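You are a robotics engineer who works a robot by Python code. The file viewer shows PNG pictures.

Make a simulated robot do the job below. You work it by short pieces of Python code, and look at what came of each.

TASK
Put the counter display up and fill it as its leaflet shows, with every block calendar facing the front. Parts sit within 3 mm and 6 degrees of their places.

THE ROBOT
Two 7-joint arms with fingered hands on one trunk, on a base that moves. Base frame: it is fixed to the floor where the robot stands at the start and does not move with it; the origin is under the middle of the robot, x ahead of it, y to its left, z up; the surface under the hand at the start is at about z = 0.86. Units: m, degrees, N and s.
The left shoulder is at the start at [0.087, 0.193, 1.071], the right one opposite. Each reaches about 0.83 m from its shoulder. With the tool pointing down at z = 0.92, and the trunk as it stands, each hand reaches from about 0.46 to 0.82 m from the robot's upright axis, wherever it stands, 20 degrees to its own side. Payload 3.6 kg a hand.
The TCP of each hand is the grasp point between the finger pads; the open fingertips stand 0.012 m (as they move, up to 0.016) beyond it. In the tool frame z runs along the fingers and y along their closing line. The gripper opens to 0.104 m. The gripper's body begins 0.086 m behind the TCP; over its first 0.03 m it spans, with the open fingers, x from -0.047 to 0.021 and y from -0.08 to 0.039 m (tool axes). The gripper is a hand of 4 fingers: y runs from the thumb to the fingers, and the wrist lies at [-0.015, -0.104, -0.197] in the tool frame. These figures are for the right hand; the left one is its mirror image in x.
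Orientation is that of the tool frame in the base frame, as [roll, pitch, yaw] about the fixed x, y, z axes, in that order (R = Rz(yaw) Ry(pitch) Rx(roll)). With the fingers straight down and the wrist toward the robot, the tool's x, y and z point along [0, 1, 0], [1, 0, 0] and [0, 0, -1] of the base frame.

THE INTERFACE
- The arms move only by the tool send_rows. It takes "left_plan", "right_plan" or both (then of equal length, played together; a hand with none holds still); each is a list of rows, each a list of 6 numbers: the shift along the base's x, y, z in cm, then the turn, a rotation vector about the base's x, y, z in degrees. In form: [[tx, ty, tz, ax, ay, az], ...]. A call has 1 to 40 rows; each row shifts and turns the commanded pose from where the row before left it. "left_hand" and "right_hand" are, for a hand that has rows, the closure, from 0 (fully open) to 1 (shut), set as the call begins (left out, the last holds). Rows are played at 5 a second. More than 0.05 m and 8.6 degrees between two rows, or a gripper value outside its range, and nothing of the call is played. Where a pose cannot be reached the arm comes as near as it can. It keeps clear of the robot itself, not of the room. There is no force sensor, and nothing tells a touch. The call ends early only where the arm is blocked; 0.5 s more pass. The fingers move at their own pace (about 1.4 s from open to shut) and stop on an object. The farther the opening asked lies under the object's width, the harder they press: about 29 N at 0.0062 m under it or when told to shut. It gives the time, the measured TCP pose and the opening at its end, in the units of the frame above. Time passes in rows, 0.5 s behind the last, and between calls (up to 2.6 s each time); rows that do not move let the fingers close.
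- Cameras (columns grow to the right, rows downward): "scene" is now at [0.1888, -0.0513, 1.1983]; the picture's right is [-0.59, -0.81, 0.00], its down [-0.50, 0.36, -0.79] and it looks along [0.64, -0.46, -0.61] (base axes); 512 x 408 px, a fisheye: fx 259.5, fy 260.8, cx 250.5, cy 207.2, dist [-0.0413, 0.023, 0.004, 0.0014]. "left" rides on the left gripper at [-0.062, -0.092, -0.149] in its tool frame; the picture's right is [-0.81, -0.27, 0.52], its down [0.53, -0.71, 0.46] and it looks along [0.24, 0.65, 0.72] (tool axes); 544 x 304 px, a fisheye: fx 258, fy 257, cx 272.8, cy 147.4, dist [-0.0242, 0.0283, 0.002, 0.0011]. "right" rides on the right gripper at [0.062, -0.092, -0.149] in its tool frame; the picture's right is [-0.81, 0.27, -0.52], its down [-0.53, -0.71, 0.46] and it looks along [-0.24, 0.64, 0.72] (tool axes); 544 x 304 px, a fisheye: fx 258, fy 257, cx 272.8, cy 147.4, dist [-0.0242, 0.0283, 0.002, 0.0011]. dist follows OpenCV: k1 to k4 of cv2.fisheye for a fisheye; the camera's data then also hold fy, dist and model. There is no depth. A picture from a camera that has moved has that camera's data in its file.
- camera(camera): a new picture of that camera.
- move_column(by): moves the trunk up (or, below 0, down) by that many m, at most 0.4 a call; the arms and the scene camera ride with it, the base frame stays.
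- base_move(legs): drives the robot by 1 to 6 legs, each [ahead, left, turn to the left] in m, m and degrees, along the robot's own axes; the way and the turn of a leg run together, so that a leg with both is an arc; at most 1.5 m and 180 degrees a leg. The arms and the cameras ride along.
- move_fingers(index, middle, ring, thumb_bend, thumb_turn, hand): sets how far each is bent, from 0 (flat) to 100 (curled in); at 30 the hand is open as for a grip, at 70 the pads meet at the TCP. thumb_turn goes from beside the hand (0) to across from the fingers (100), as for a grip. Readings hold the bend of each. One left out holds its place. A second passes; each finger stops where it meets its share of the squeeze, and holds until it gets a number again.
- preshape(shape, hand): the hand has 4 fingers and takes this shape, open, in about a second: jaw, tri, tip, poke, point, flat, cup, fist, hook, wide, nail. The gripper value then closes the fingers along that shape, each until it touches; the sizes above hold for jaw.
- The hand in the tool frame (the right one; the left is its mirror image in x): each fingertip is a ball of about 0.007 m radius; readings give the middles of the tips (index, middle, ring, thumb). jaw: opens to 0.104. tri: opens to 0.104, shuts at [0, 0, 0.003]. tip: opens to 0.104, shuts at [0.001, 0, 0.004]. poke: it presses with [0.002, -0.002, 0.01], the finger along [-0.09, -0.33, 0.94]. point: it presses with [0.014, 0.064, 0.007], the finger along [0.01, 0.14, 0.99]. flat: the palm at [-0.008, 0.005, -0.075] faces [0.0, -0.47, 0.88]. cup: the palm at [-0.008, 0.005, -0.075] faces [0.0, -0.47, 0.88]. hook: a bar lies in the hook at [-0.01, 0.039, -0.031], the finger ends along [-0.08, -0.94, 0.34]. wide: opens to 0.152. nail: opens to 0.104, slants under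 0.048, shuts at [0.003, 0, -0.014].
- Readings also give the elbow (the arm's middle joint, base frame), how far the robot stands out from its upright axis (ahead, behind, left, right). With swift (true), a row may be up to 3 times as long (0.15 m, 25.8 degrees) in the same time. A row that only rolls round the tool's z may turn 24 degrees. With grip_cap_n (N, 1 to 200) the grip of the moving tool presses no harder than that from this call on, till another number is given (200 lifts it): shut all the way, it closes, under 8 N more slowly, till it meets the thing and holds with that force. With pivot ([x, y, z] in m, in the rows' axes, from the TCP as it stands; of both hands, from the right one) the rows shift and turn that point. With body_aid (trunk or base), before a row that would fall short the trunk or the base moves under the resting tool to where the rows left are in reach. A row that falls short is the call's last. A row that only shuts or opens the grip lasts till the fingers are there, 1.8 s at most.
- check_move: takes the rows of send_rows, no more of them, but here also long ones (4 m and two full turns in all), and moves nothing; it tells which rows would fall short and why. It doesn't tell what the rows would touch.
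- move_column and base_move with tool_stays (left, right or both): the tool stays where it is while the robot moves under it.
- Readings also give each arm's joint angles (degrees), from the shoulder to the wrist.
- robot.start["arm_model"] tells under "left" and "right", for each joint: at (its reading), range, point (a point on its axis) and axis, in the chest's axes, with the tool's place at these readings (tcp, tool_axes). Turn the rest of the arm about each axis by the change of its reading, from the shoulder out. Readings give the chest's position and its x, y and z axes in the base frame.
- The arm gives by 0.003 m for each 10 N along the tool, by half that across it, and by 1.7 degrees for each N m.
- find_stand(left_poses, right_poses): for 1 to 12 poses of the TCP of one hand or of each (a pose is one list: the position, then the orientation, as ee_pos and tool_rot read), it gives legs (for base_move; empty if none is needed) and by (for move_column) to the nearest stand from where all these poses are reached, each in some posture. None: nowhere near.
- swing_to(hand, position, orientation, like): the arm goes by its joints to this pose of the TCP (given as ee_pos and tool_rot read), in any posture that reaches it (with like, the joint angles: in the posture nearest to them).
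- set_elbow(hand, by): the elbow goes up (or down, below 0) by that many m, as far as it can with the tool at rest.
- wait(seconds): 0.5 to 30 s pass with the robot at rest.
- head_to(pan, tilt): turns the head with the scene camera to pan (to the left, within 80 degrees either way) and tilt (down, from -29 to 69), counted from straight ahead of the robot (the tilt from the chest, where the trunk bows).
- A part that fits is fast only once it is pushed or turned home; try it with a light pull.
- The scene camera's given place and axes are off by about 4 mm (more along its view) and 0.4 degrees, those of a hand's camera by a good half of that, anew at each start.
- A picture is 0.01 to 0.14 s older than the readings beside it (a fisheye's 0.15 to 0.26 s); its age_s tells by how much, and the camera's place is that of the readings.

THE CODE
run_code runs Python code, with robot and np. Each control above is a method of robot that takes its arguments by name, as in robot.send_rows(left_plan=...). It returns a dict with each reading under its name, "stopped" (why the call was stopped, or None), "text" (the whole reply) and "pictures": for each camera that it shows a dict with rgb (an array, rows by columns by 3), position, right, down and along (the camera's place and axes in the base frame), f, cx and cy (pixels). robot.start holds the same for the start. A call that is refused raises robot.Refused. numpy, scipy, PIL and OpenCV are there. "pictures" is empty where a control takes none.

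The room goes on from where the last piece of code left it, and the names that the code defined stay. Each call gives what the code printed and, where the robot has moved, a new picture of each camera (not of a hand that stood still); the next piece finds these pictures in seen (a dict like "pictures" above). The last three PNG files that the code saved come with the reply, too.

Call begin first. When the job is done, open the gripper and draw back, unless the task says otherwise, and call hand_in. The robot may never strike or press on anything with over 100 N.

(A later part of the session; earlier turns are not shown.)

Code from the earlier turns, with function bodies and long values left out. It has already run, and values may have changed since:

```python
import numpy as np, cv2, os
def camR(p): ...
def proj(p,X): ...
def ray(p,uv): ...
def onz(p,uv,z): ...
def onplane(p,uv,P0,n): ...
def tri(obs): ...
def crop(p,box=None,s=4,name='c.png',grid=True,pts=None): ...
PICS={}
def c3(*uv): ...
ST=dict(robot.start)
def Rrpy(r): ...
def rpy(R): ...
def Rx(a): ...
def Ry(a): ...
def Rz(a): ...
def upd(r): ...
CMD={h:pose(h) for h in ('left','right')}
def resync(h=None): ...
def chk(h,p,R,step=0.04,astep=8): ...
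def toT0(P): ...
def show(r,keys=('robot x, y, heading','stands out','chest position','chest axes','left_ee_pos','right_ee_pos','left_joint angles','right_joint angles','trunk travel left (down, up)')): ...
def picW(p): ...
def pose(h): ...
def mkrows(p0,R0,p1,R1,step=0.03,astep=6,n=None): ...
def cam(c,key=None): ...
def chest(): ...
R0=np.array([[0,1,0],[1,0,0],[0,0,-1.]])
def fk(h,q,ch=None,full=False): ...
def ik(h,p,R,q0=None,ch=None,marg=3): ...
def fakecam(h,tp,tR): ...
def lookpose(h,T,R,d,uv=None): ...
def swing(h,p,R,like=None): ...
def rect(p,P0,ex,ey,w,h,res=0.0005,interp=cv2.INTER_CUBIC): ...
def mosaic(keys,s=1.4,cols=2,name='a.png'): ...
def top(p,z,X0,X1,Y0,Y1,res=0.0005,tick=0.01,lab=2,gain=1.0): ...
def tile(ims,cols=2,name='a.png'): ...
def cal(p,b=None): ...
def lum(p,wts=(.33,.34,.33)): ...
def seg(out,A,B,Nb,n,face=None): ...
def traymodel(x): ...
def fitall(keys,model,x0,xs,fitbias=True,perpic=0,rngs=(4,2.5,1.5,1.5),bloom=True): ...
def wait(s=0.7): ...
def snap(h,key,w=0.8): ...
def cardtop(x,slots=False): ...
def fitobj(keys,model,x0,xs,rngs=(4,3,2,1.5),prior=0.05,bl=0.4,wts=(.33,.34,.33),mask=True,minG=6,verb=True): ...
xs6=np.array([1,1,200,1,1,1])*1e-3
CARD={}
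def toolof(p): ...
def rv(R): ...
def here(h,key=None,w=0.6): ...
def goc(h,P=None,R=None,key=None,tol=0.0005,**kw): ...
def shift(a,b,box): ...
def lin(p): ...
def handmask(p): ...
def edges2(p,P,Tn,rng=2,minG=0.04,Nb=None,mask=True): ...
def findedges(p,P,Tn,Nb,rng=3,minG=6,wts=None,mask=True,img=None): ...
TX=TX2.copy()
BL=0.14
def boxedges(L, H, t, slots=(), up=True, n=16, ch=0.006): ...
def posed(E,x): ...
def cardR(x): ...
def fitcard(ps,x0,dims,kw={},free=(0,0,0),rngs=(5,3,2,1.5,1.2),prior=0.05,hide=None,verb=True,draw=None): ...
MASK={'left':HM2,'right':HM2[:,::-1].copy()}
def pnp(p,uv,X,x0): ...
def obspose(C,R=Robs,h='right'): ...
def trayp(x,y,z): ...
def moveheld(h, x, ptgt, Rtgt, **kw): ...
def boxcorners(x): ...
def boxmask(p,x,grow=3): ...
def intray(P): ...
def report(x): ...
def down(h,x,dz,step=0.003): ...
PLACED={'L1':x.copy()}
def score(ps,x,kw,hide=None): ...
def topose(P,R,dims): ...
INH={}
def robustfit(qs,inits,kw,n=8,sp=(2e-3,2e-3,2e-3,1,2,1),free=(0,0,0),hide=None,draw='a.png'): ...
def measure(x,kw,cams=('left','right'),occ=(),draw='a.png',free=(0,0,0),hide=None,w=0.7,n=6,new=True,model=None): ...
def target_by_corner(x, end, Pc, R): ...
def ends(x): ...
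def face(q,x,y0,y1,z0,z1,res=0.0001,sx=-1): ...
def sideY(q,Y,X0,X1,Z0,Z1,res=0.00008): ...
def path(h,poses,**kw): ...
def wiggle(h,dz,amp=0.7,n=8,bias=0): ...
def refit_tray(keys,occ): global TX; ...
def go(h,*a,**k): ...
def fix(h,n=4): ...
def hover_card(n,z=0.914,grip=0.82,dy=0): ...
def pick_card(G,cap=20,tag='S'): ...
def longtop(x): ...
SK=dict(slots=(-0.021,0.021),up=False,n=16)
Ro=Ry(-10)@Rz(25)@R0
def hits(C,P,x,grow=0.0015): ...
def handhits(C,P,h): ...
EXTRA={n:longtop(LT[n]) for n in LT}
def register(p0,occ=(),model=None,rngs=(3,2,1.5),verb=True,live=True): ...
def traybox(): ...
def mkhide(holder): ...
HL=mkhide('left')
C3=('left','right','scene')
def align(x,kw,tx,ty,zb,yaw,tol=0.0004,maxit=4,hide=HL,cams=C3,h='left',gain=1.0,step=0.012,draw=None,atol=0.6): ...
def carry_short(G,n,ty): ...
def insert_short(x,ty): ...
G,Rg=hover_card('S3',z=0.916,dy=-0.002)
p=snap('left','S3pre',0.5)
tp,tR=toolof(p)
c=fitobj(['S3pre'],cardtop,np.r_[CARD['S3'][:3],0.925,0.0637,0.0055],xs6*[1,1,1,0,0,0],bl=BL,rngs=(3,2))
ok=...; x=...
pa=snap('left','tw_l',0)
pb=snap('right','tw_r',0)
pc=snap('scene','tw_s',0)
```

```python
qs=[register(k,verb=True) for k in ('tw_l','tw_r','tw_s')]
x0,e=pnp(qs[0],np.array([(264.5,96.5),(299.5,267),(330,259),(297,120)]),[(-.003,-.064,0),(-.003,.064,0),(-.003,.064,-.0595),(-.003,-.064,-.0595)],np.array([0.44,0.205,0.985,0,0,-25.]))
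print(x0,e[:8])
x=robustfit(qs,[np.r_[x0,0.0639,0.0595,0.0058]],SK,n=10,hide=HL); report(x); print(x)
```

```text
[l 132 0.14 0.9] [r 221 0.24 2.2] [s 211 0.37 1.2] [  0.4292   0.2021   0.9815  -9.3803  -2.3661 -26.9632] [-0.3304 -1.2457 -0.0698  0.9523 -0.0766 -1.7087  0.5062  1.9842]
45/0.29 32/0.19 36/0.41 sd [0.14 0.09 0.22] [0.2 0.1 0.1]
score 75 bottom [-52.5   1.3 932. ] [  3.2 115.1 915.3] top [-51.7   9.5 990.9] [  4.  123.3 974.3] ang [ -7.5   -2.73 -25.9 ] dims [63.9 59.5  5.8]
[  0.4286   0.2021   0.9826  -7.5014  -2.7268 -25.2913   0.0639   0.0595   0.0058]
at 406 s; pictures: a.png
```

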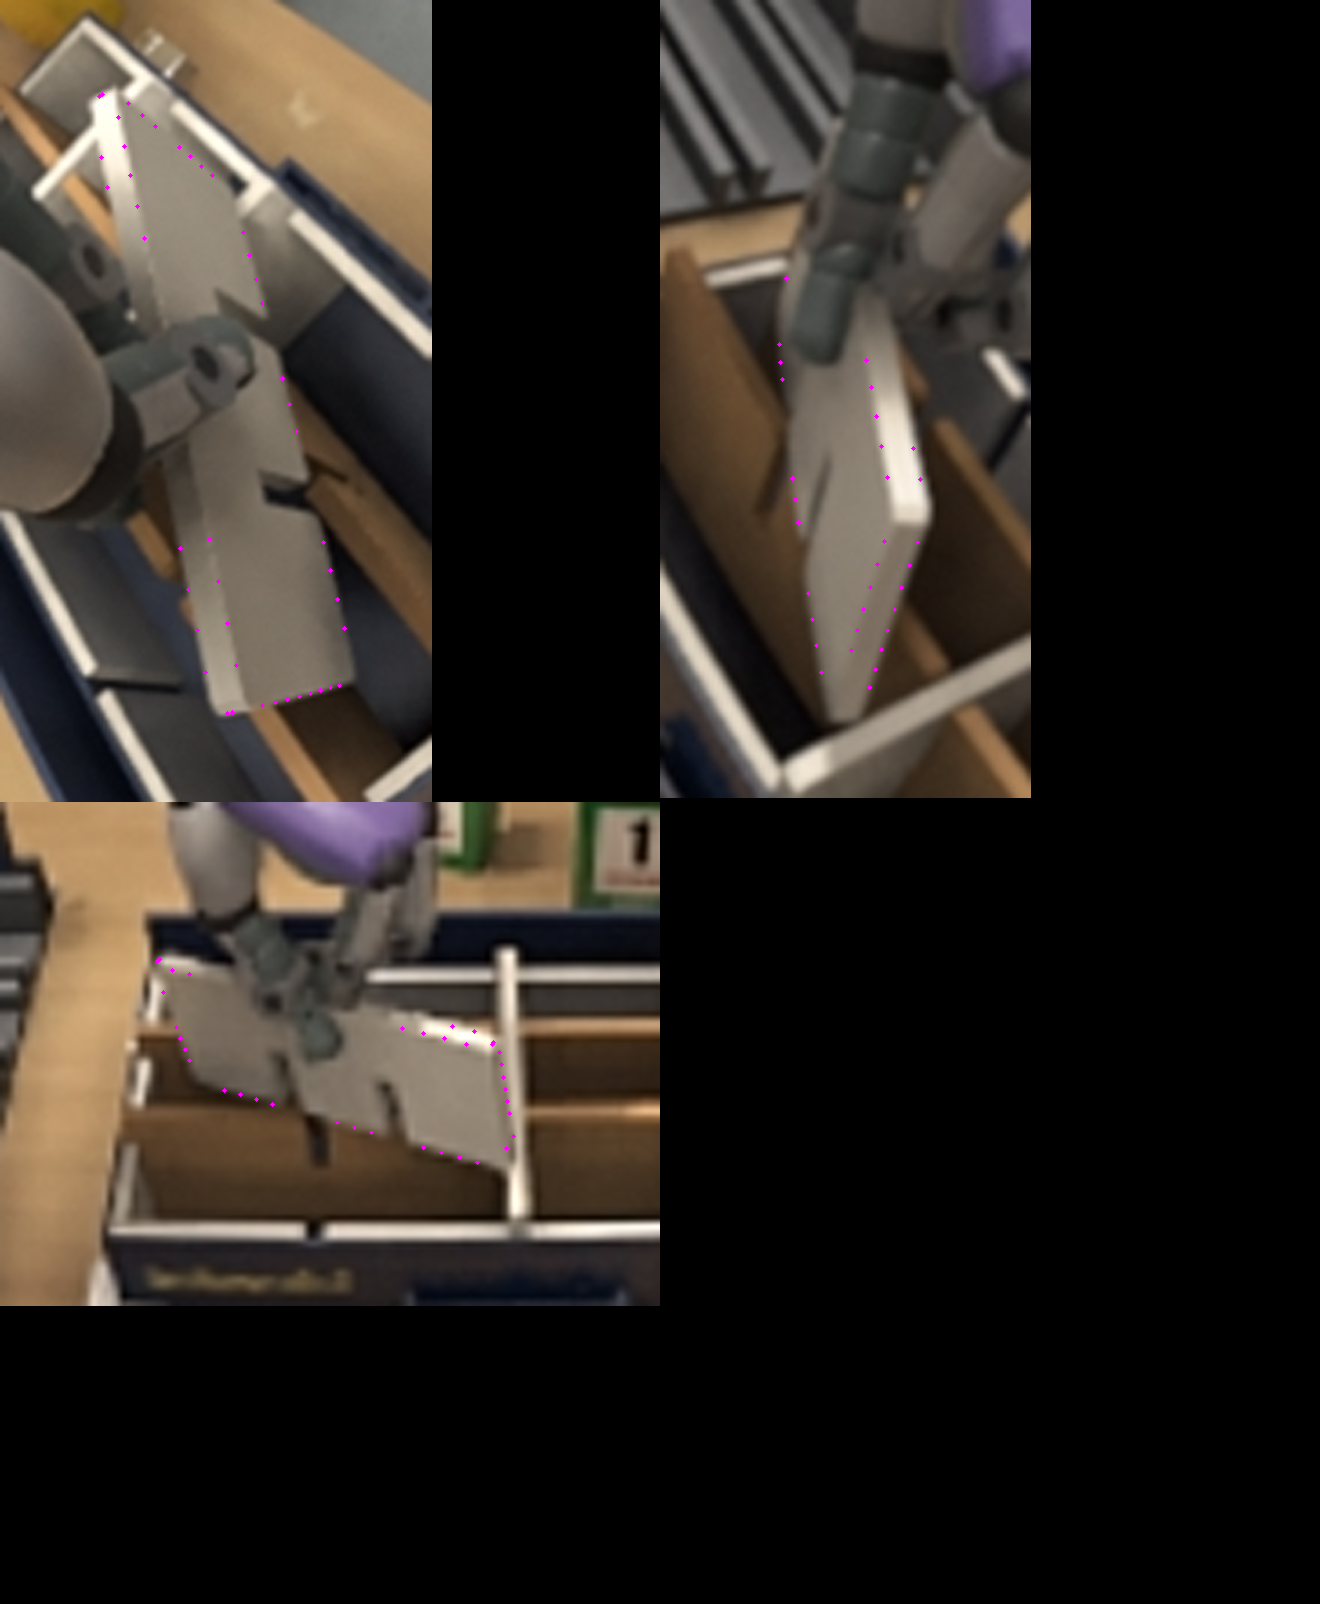

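```python
C=camR(qs[0]); INH['left']=(C.T@(x[:3]-qs[0]['position']),C.T@cardR(x))
HM3=np.zeros((304,544),np.uint8)
cv2.fillPoly(HM3,[np.array([(0,100),(80,105),(130,100),(185,76),(215,82),(230,105),(262,130),(272,160),(295,156),(305,170),(297,186),(275,200),(270,215),(250,222),(215,215),(180,205),(165,238),(130,268),(120,304),(0,304)])],1)
MASK['left']=HM3
x=down('left',x,-0.022,0.005); x=measure(x,SK,cams=C3,hide=HL,n=8,draw=None,w=1.0); print(ST['left_fingertips'])
x=measure(x,SK,cams=C3,hide=HL,n=2,draw=None,w=2.0); print(ST['left_fingertips'])
```

```text
left at [0.4451 0.2035 0.9937] err mm [0.6 0.1 0.7] deg [-0.2 -0.3  0.1] w 0.0 t 406.9
[l 130 0.13 1.1] [r 226 0.23 2.2] [s 196 0.34 1.3] 52/0.37 35/0.28 37/0.45 sd [0.13 0.09 0.2 ] [0.18 0.1  0.1 ]
score 74 bottom [-51.7   1.9 955.1] [  3.9 115.7 938.2] top [ -50.9   10.2 1014. ] [  4.8 124.  997.1] ang [ -7.61  -2.74 -25.87] dims [63.9 59.5  5.8]
[[-0.0058, -0.0011, 0.0017], [0.0107, -0.0067, -0.0024], [0.0251, -0.0033, -0.066], [-0.021, 0.0079, -0.0044]]
[l 130 0.13 1.1] [r 226 0.24 2.2] [s 196 0.33 1.3] 51/0.37 37/0.33 37/0.47 sd [0.12 0.09 0.19] [0.16 0.1  0.09]
score 72 bottom [-51.7   1.9 954.9] [  3.9 115.7 938. ] top [ -50.8   10.2 1013.8] [  4.9 124.  996.9] ang [ -7.63  -2.7  -25.86] dims [63.9 59.5  5.8]
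[[-0.0058, -0.0011, 0.0017], [0.0107, -0.0067, -0.0024], [0.0251, -0.0033, -0.066], [-0.021, 0.0079, -0.0044]]
at 410 s; pictures: scene, left
```

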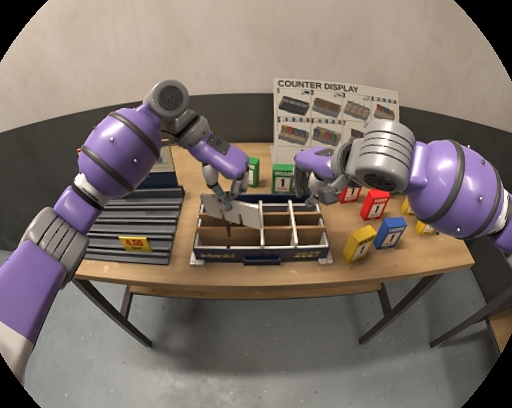

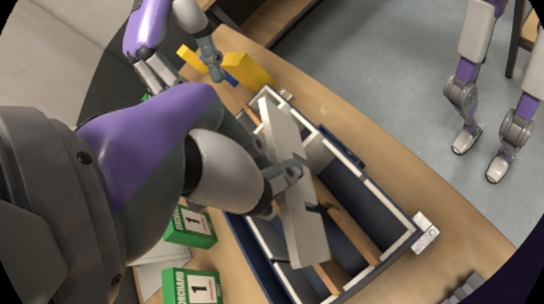

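```python
go('right',obspose([0.31,-0.04,1.14],Ro),Ro,quiet=True)
x=moveheld('left',x,trayp(0,0.07,1.005),Rz(TX[2]+30),step=0.01,astep=4)
x=moveheld('left',x,trayp(0,0.07,1.005),Rz(TX[2]+90),step=0.01,astep=4); print(ST['left_fingertips'],ST['left_joint angles'])
x=measure(x,SK,cams=C2 if False else ('left','right'),hide=HL,n=10,w=1.0)
```

```text
left at [0.4592 0.2193 0.9924] err mm [ 0.2 -0.4 -0.6] deg [ 0.4 -0.4 -0. ] w 0.0 t 414.4
left at [0.4443 0.2196 0.993 ] err mm [ 0.6  1.1 -0. ] deg [ 0.1 -0.1  0.1] w 0.0 t 417.8
[[-0.0058, -0.0011, 0.0017], [0.0107, -0.0067, -0.0024], [0.0251, -0.0033, -0.066], [-0.021, 0.0079, -0.0044]] [81.6, 19.1, -51.1, 100.4, 31.9, -111.5, 62.1]
[l 246 0.22 1.9] [r 245 0.20 2.9] 52/0.25 24/0.42 sd [0.12 0.15 0.28] [0.26 0.12 0.12]
score 48 bottom [ 63.4  69.3 947.7] [-64.3  70.9 944.4] top [  61.9   69.1 1007.1] [ -65.9   70.8 1003.9] ang [-1.47 -0.14 89.26] dims [63.9 59.5  5.8]
at 419 s; pictures: scene, right, left, a.png
```

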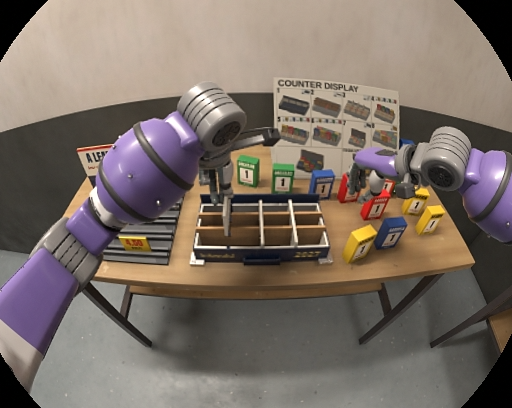

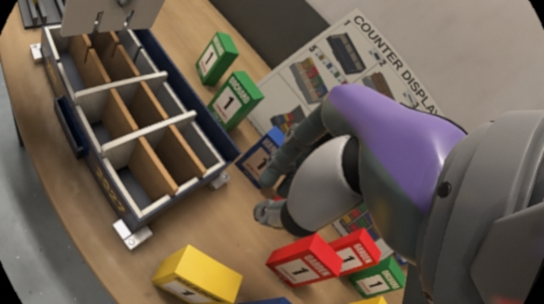

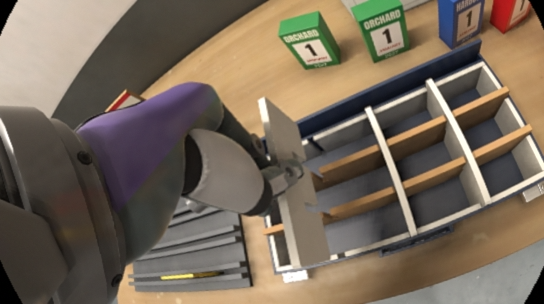

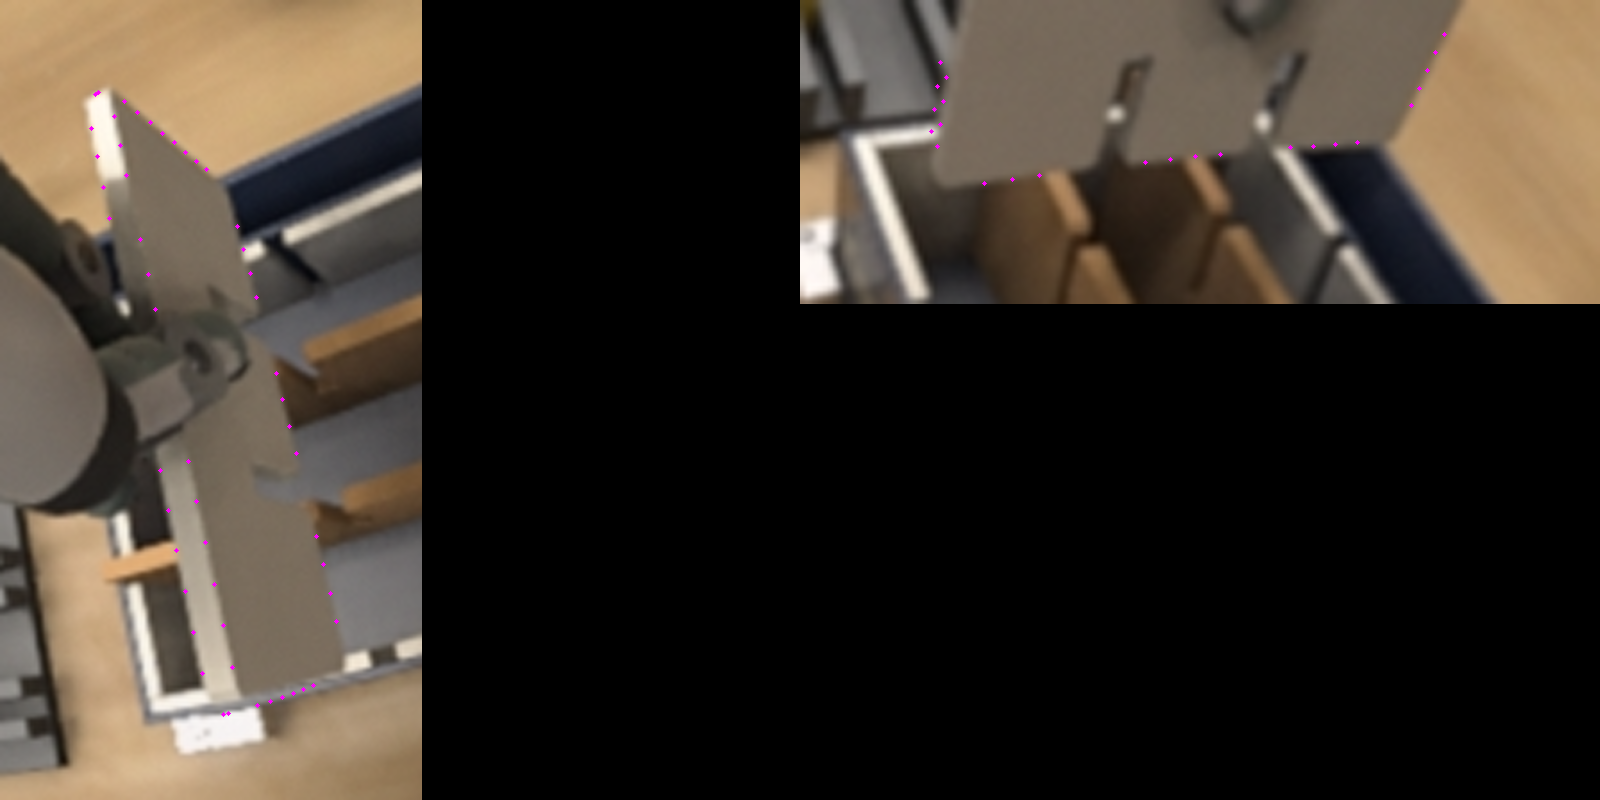

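```python
Ro2=Rx(18)@Rz(45)@R0
P=obspose([0.40,-0.08,1.12],Ro2); print(P,chk('right',P,Ro2)[:60]); go('right',P,Ro2,quiet=True)
INH.clear(); x[3]=0
x=measure(x,SK,cams=C3,hide=HL,n=14,w=0.8)
```

```text
[ 0.509  -0.0138  0.9865] every row is in reach
right fingertips at the last pose, as 
[l 245 0.22 1.9] [r 246 0.26 1.3] [s 256 0.36 0.9] 55/0.17 36/0.27 25/0.51 sd [0.12 0.08 0.13] [0.13 0.09 0.07]
score 76 bottom [ 64.4  70.1 946.4] [-63.4  70.7 945.2] top [  63.9   69.9 1005.9] [ -63.9   70.5 1004.7] ang [-0.53 -0.21 89.73] dims [63.9 59.5  5.8]
at 421 s; pictures: scene, right, a.png
```

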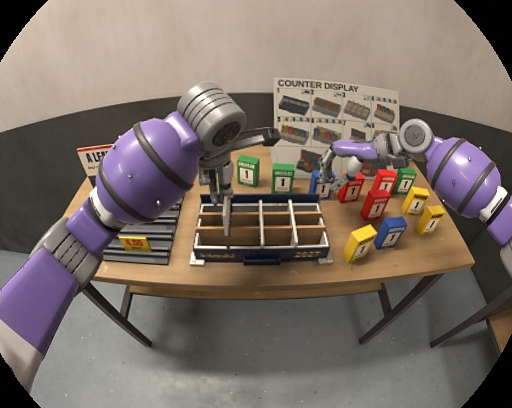

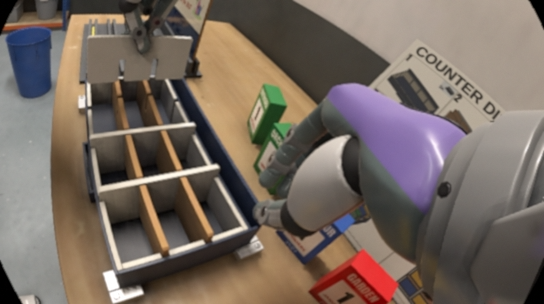

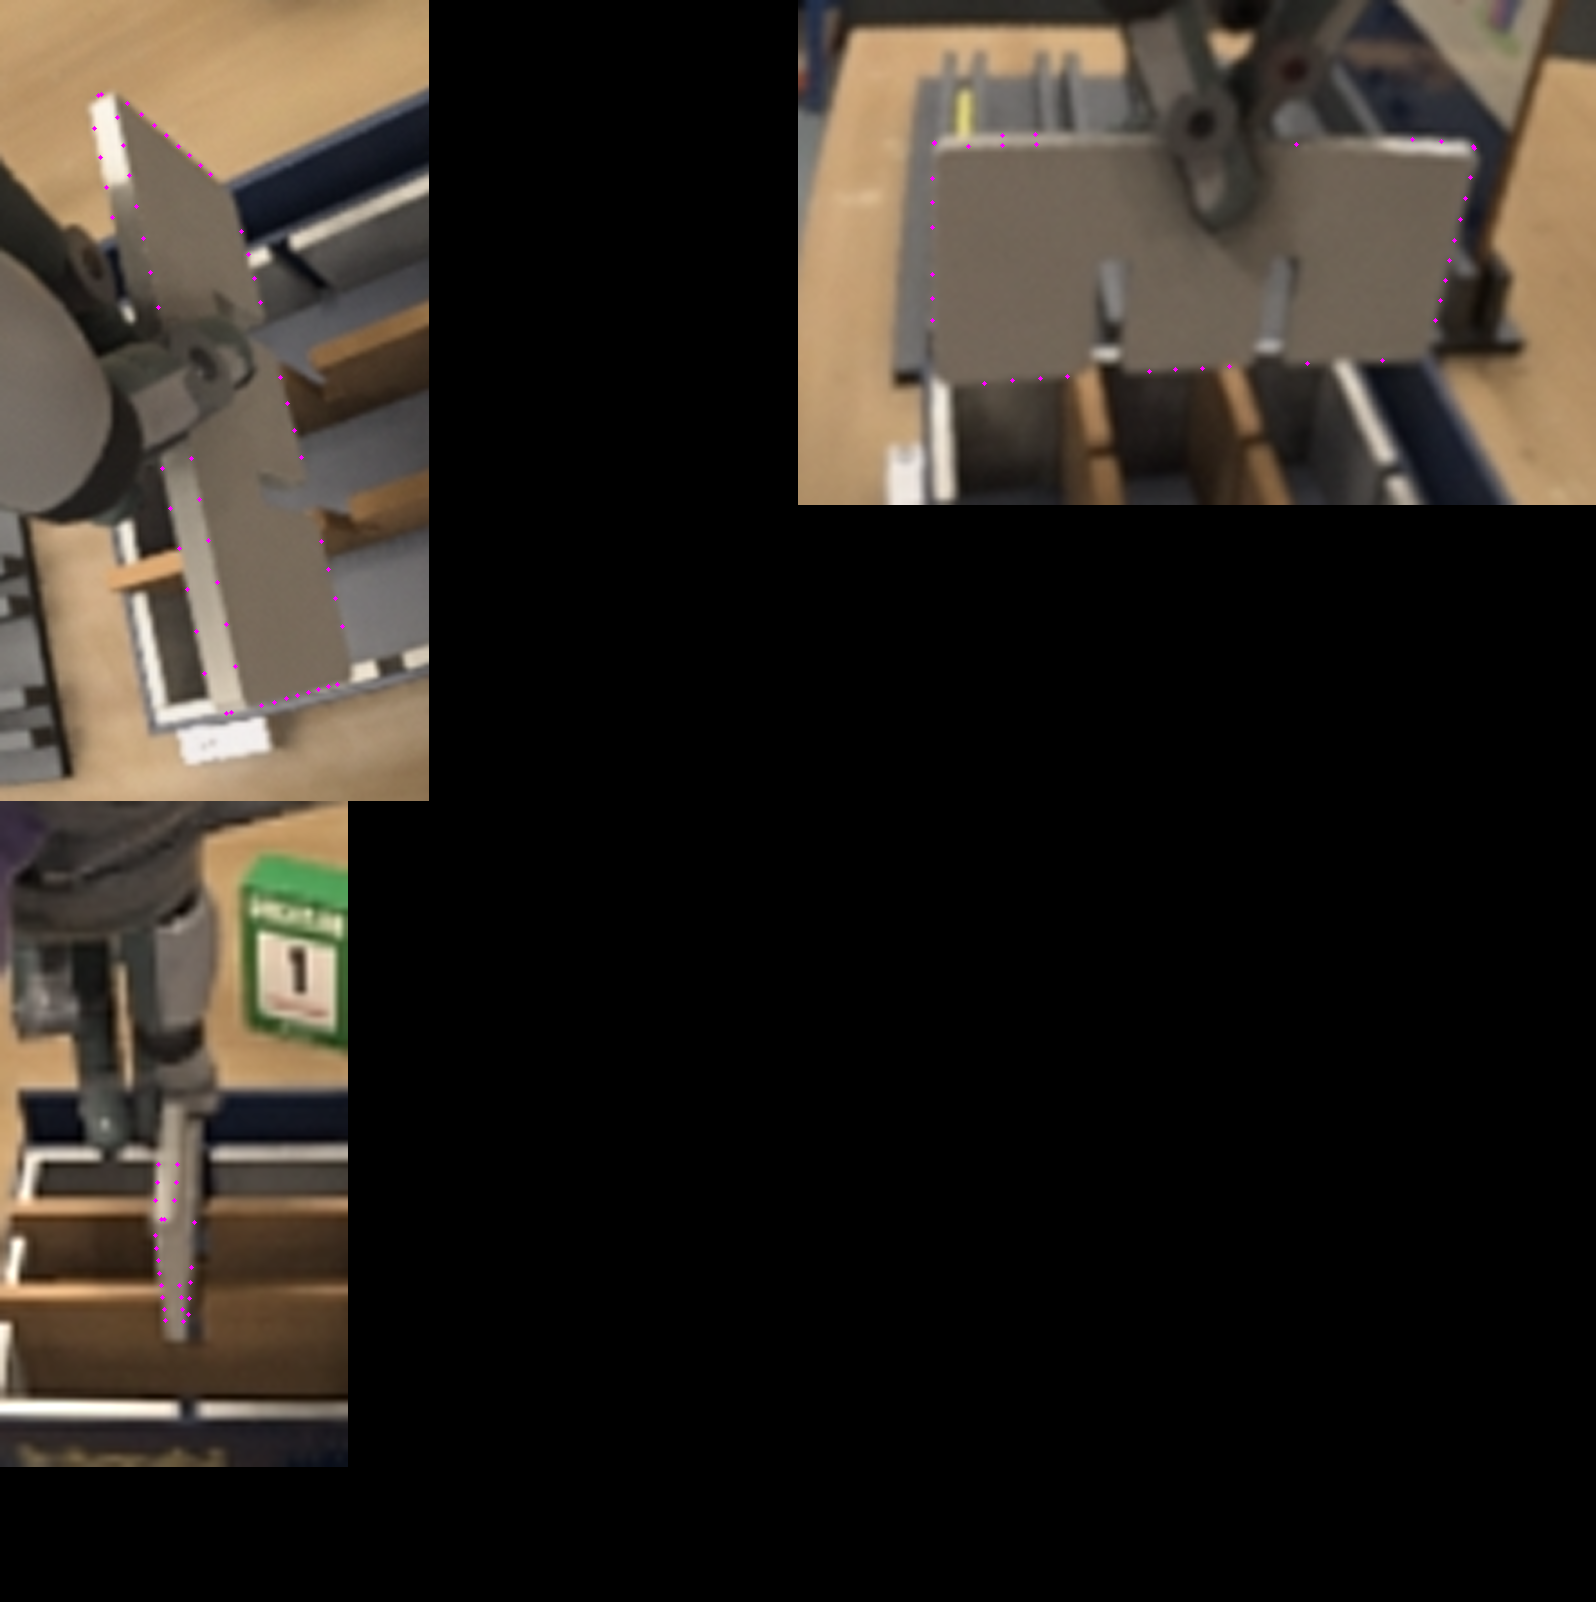

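```python
GATE={'min':55}
_rf=robustfit
def robustfit(qs,inits,kw,**k):
    xx=_rf(qs,inits,kw,**k); GATE['last']=score(qs,xx,kw,k.get('hide')); return xx
_measure=measure
def measure(x,kw,gate=True,**k):
    xn=_measure(x,kw,**k)
    if gate and GATE['last']<GATE['min']: raise Exception('poor fit %.0f'%GATE['last'])
    return xn
x,ok=align(x,SK,0,0.0702,0.927,90,tol=0.0006,step=0.008); print(ok)
if ok: x,ok=align(x,SK,0,0.0701,0.9112,90,step=0.004,tol=0.0005,maxit=5,draw='a.png'); print(ok)
```

```text
[l 234 0.24 1.5] [r 221 0.28 1.1] [s 253 0.37 0.9] 54/0.29 40/0.41 27/0.60 sd [0.11 0.09 0.14] [0.16 0.1  0.09]
score 67 bottom [ 63.2  69.6 928.2] [-64.6  69.5 927.5] top [ 62.8  69.5 987.7] [-65.   69.4 987. ] ang [-0.34 -0.04 90.04] dims [63.9 59.5  5.8]
[l 230 0.26 2.4] [r 221 0.26 1.0] [s 253 0.35 0.8] 51/0.26 40/0.39 24/0.49 sd [0.1  0.09 0.12] [0.13 0.1  0.09]
score 69 bottom [ 63.4  70.7 925.7] [-64.4  70.8 926.1] top [ 63.5  70.6 985.2] [-64.3  70.6 985.6] ang [ 0.16 -0.16 89.97] dims [63.9 59.5  5.8]
True
[l 219 0.23 1.3] [r 208 0.30 0.7] [s 238 0.42 0.8] 52/0.23 42/0.25 28/0.61 sd [0.13 0.08 0.13] [0.12 0.1  0.07]
score 72 bottom [ 64.8  71.1 909.8] [-63.   70.4 911.4] top [ 65.6  71.1 969.3] [-62.2  70.5 970.9] ang [ 0.75  0.06 90.29] dims [63.9 59.5  5.8]
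[l 228 0.23 1.0] [r 207 0.22 1.0] [s 235 0.34 0.7] 51/0.18 41/0.26 27/0.34 sd [0.11 0.08 0.12] [0.12 0.09 0.07]
score 82 bottom [ 64.5  69.6 911.9] [-63.3  70.  911.6] top [ 64.4  69.5 971.4] [-63.4  69.9 971.1] ang [-0.15 -0.08 89.8 ] dims [63.9 59.5  5.8]
[l 227 0.20 1.5] [r 207 0.21 1.0] [s 234 0.34 0.7] 51/0.22 42/0.24 26/0.40 sd [0.1  0.08 0.13] [0.12 0.09 0.07]
score 80 bottom [ 64.4  70.7 910.9] [-63.4  69.8 910.8] top [ 64.4  71.1 970.4] [-63.4  70.2 970.3] ang [-0.02  0.36 90.37] dims [63.9 59.5  5.8]
[l 225 0.20 1.2] [r 206 0.20 1.1] [s 236 0.34 0.6] 53/0.26 36/0.25 25/0.43 sd [0.16 0.09 0.13] [0.13 0.1  0.08]
score 73 bottom [ 63.4  70.6 911.8] [-64.4  71.  911.4] top [ 63.2  70.5 971.3] [-64.6  70.9 970.9] ang [-0.16 -0.1  89.8 ] dims [63.9 59.5  5.8]
[l 224 0.21 1.7] [r 206 0.21 1.2] [s 237 0.34 0.5] 53/0.25 38/0.25 27/0.35 sd [0.15 0.08 0.13] [0.13 0.09 0.08]
score 80 bottom [ 63.4  69.5 910.8] [-64.4  69.9 910.5] top [ 63.2  69.4 970.3] [-64.6  69.8 970. ] ang [-0.13 -0.08 89.83] dims [63.9 59.5  5.8]
False
at 430 s; pictures: scene, left, a.png
```

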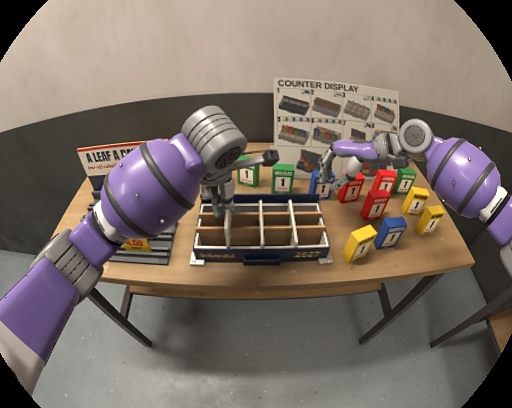

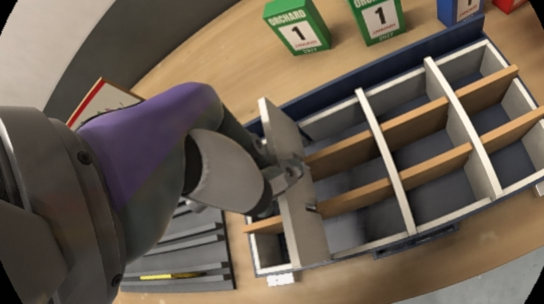

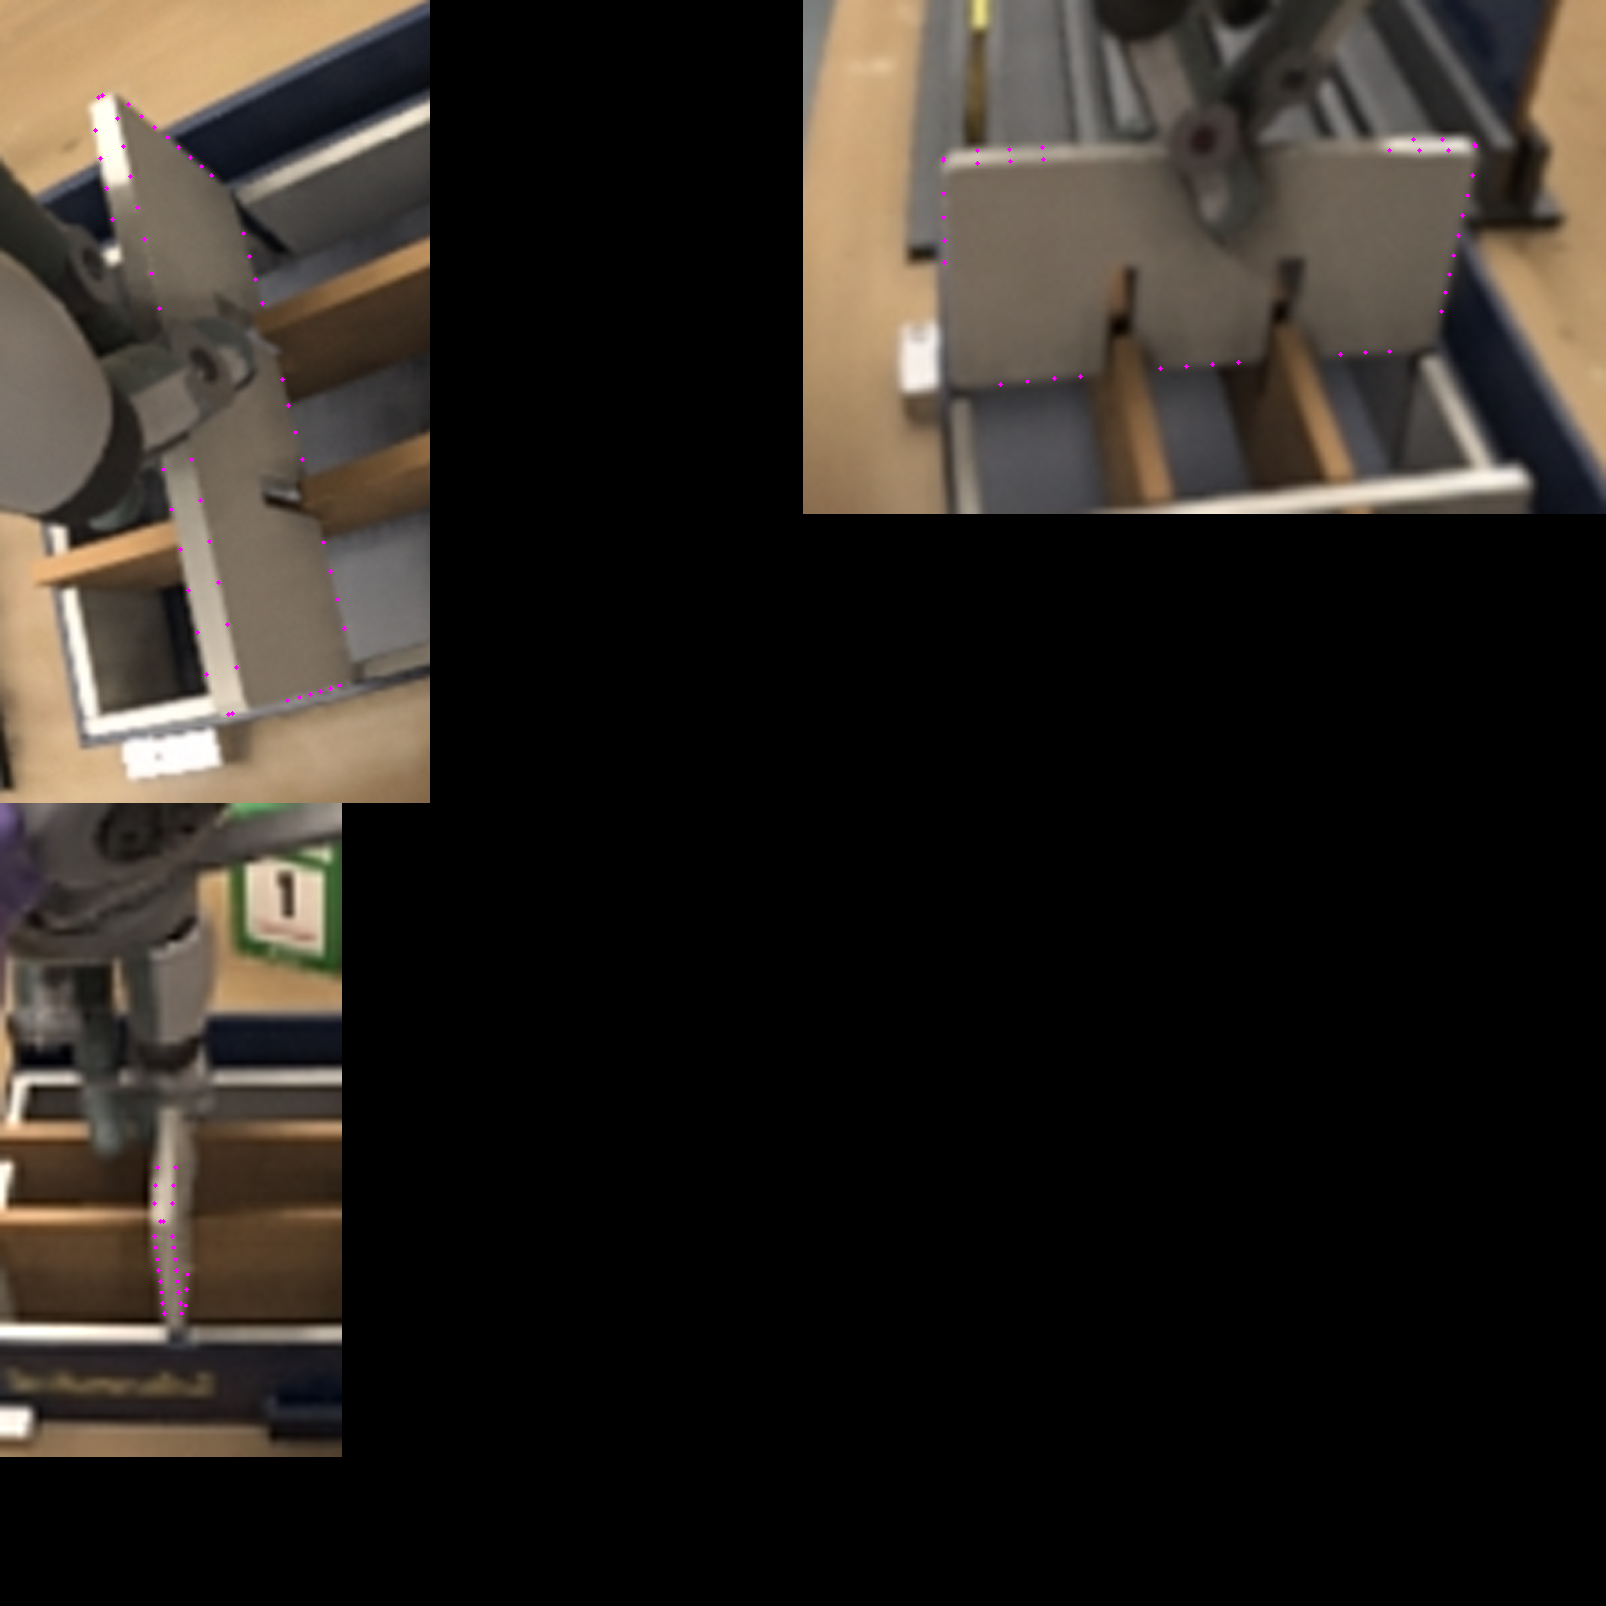

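```python
go('left',CMD['left'][0]+[0.0003,0.0002,-0.0055],step=0.002); x[2]-=0.0055
x=measure(x,SK,cams=C3,hide=HL,n=6,draw=None,w=0.5); print(ST['left_fingertips'])
```

```text
left at [0.4445 0.2185 0.956 ] err mm [1.1 1.  2.9] deg [ 0.3 -0.4 -0.2] w 0.0 t 430.9
[l 227 0.23 1.6] [r 205 0.22 1.1] [s 233 0.33 0.8] 52/0.17 39/0.20 27/0.45 sd [0.09 0.08 0.13] [0.12 0.09 0.07]
score 80 bottom [ 64.8  70.6 909.1] [-63.   70.8 908.5] top [ 64.5  70.1 968.6] [-63.3  70.2 968. ] ang [-0.29 -0.5  89.94] dims [63.9 59.5  5.8]
[[-0.0061, -0.0022, 0.0014], [0.0107, -0.0067, -0.0024], [0.0251, -0.0033, -0.066], [-0.021, 0.0079, -0.0044]]
at 431 s; pictures: scene
```

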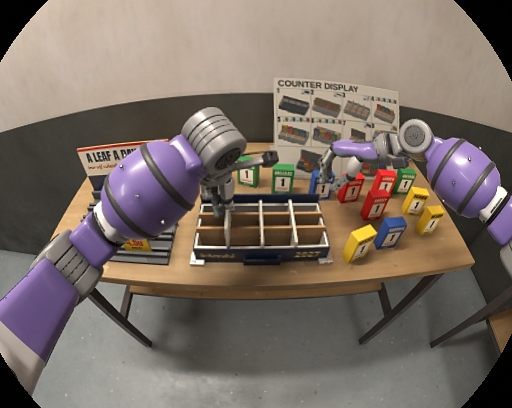

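```python
cp=CMD['left'][0].copy()
go('left',cp+[-0.0004,-0.0002,0.003],quiet=True,step=0.002); go('left',cp+[-0.0008,-0.0005,0.003],quiet=True)
x=measure(x,SK,cams=C3,hide=HL,n=4,draw=None,w=0.5)
```

```text
[l 224 0.23 1.5] [r 207 0.21 1.1] [s 235 0.33 0.6] 52/0.20 36/0.22 23/0.32 sd [0.11 0.08 0.13] [0.12 0.09 0.07]
score 77 bottom [ 63.6  70.  908.4] [-64.2  69.  908.7] top [ 63.7  70.  967.9] [-64.1  69.  968.2] ang [ 0.12 -0.01 90.45] dims [63.9 59.5  5.8]
at 433 s; pictures: scene
```

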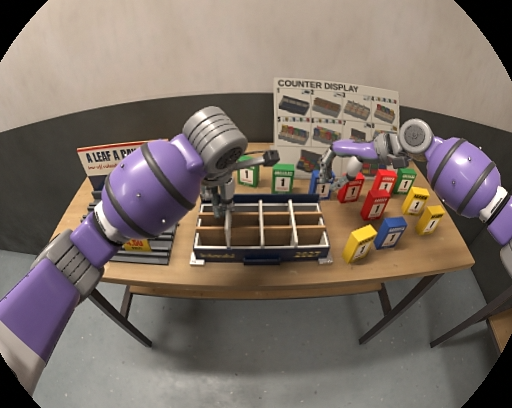

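```python
go('left',CMD['left'][0]+[0,0.0002,-0.004],step=0.001); x[2]-=0.004
x=measure(x,SK,cams=C3,hide=HL,n=6,draw=None,w=0.5)
```

```text
left at [0.4431 0.2181 0.9517] err mm [ 0.5  1.  -0.4] deg [0.2 0.1 0.4] w 0.0 t 434.1
[l 223 0.23 1.5] [r 206 0.21 1.1] [s 232 0.34 0.6] 53/0.24 37/0.27 25/0.35 sd [0.11 0.09 0.13] [0.13 0.1  0.08]
score 69 bottom [ 63.3  69.8 905. ] [-64.5  69.  905.2] top [ 63.4  69.7 964.5] [-64.4  68.9 964.7] ang [ 0.1  -0.09 90.35] dims [63.9 59.5  5.8]
at 435 s; pictures: scene, left
```

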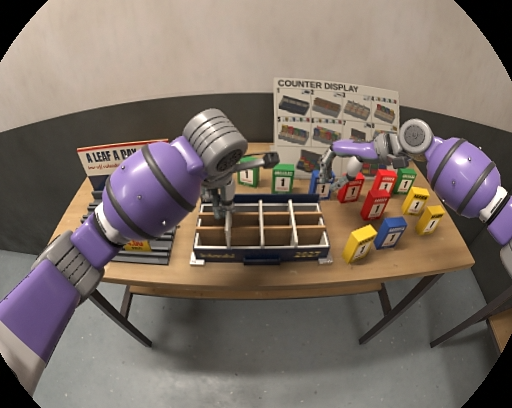

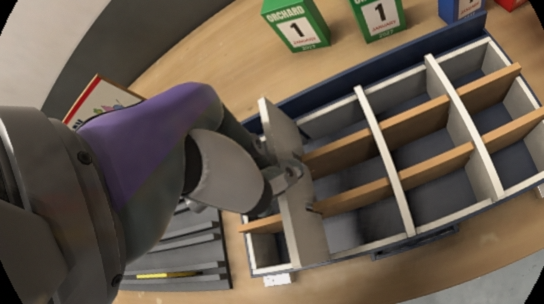

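```python
for zb in (0.897,0.891,0.888):
    x=moveheld('left',x,trayp(-0.0001,0.0701,zb+x[7]),Rz(TX[2]+90),step=0.002,quiet=True); x=measure(x,SK,cams=C3,hide=HL,n=4,draw=None,w=0.5,gate=False)
    if ends(x)[:,2].max()>zb+0.0025 or GATE['last']<50: print('held up'); break
else:
    upd(robot.move_fingers(hand='left',index=50,middle=50)); print(ST['left_fingertips'],ST['left_bend'])
    INH.clear(); x[2]=0.9225; x=measure(x,SK,cams=C3,hide=HL,n=6,gate=False)
```

```text
[l 220 0.21 0.9] [r 205 0.20 1.2] [s 229 0.35 0.6] 47/0.24 34/0.54 23/0.62 sd [0.19 0.09 0.14] [0.18 0.12 0.09]
score 59 bottom [ 62.7  68.5 897.8] [-65.1  69.3 896.9] top [ 62.3  68.6 957.3] [-65.5  69.4 956.4] ang [-0.39  0.16 89.65] dims [63.9 59.5  5.8]
[l 222 0.22 1.1] [r 207 0.20 1.2] [s 232 0.35 0.7] 45/0.25 37/0.34 22/0.46 sd [0.11 0.1  0.14] [0.15 0.1  0.1 ]
score 68 bottom [ 63.7  69.9 891. ] [-64.1  70.4 891.2] top [ 63.8  70.  950.5] [-64.   70.5 950.7] ang [ 0.08  0.13 89.78] dims [63.9 59.5  5.8]
[l 226 0.24 1.7] [r 207 0.28 1.3] [s 230 0.34 0.8] 43/0.23 34/0.36 18/0.47 sd [0.12 0.1  0.16] [0.16 0.11 0.09]
score 61 bottom [ 63.7  70.  887.7] [-64.1  70.1 888.3] top [ 64.   70.1 947.2] [-63.8  70.2 947.8] ang [ 0.29  0.13 89.95] dims [63.9 59.5  5.8]
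[[-0.0058, 0.0099, 0.0047], [0.0113, 0.0136, 0.0022], [0.0251, -0.0033, -0.066], [-0.0223, 0.0071, -0.0051]] [67.0, 67.0, 100.0, 80.0, 90.0]
[l 197 0.18 0.9] [r 214 0.25 1.2] [s 228 0.36 0.4] 11/0.14 10/0.97 6/1.08 sd [0.23 0.25 0.31] [0.33 0.25 0.22]
score 14 bottom [ 68.7  65.8 865.1] [-58.1  73.1 851.3] top [ 62.3  66.2 924.3] [-64.6  73.5 910.4] ang [-6.22  0.02 86.67] dims [63.9 59.5  5.8]
at 441 s; pictures: scene, left, a.png
```

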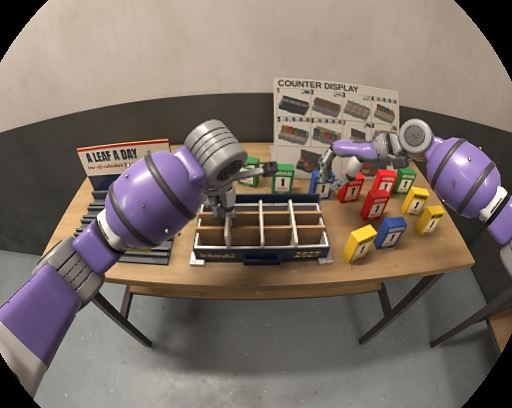

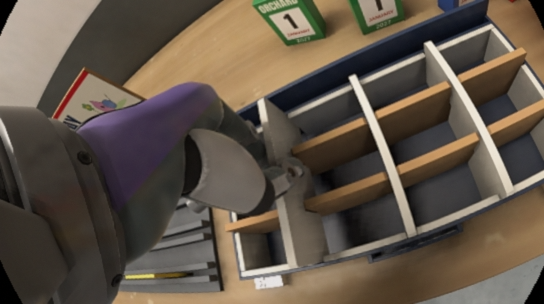

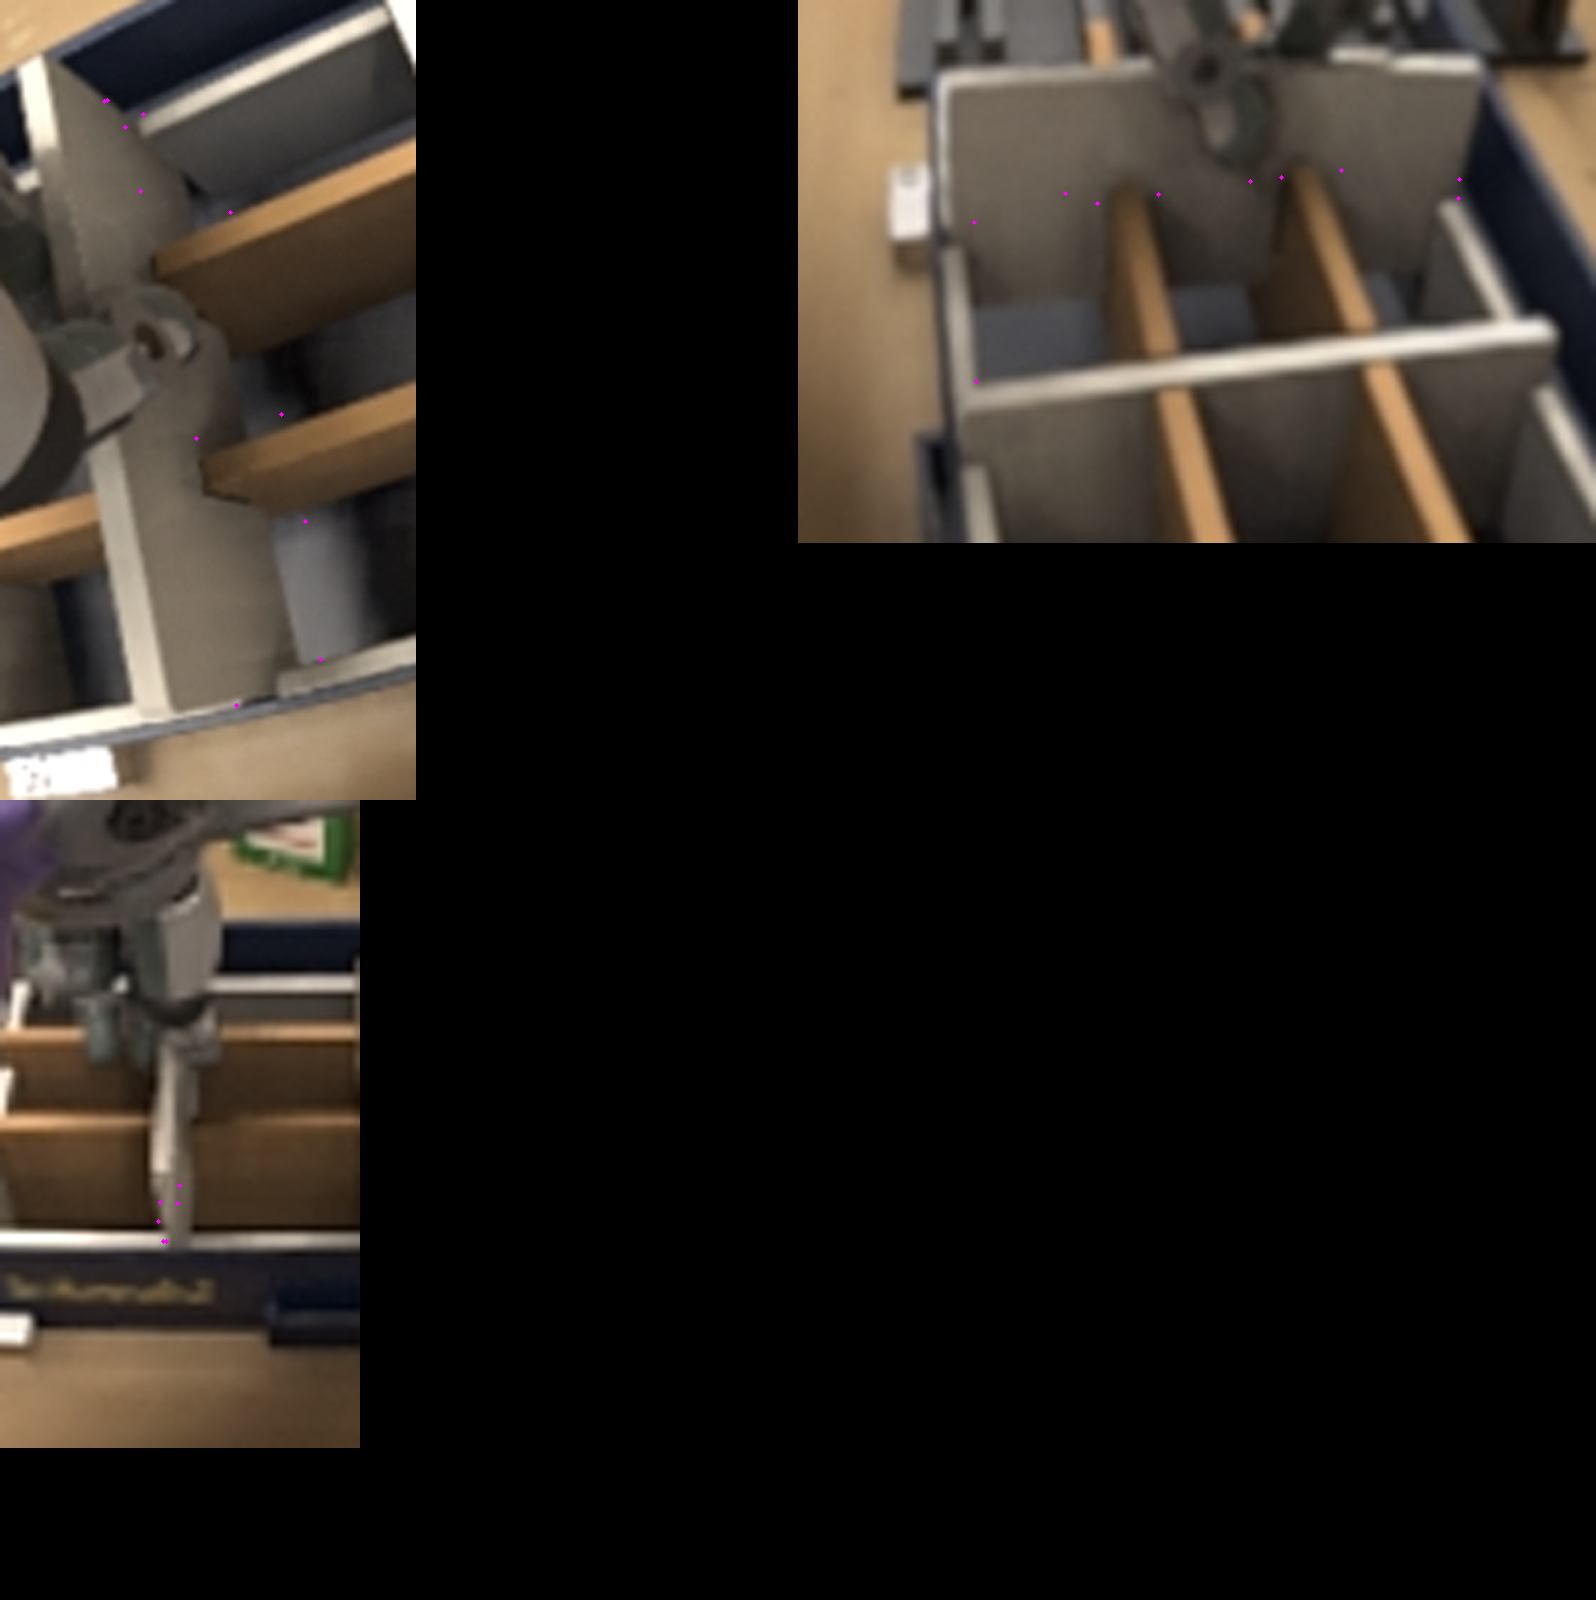

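```python
wait(0.8); print(ST['left_fingertips'],ST['left_bend'],pose('left')[0])
upd(robot.move_fingers(hand='left',index=66,middle=66,thumb_turn=80)); wait(0.5); print(ST['left_fingertips'],ST['left_bend'])
pa=snap('left','t_l',0); pb=snap('right','t_r',0)
tile([crop(pa,(200,70,400,290),s=3.5,name=None),crop(pb,(70,40,220,160),s=6,name=None)])
```

```text
[[-0.0054, 0.0271, 0.0058], [0.0121, 0.0308, 0.0038], [0.0251, -0.0033, -0.066], [-0.0222, 0.0083, -0.0051]] [54.0, 52.0, 100.0, 79.0, 89.0] [0.4407 0.2167 0.938 ]
[[-0.0063, 0.0117, 0.0042], [0.0073, 0.0206, 0.0063], [0.0251, -0.0033, -0.066], [-0.0284, 0.0077, -0.0073]] [66.0, 58.0, 100.0, 80.0, 82.0]
at 444 s; pictures: scene, a.png
```

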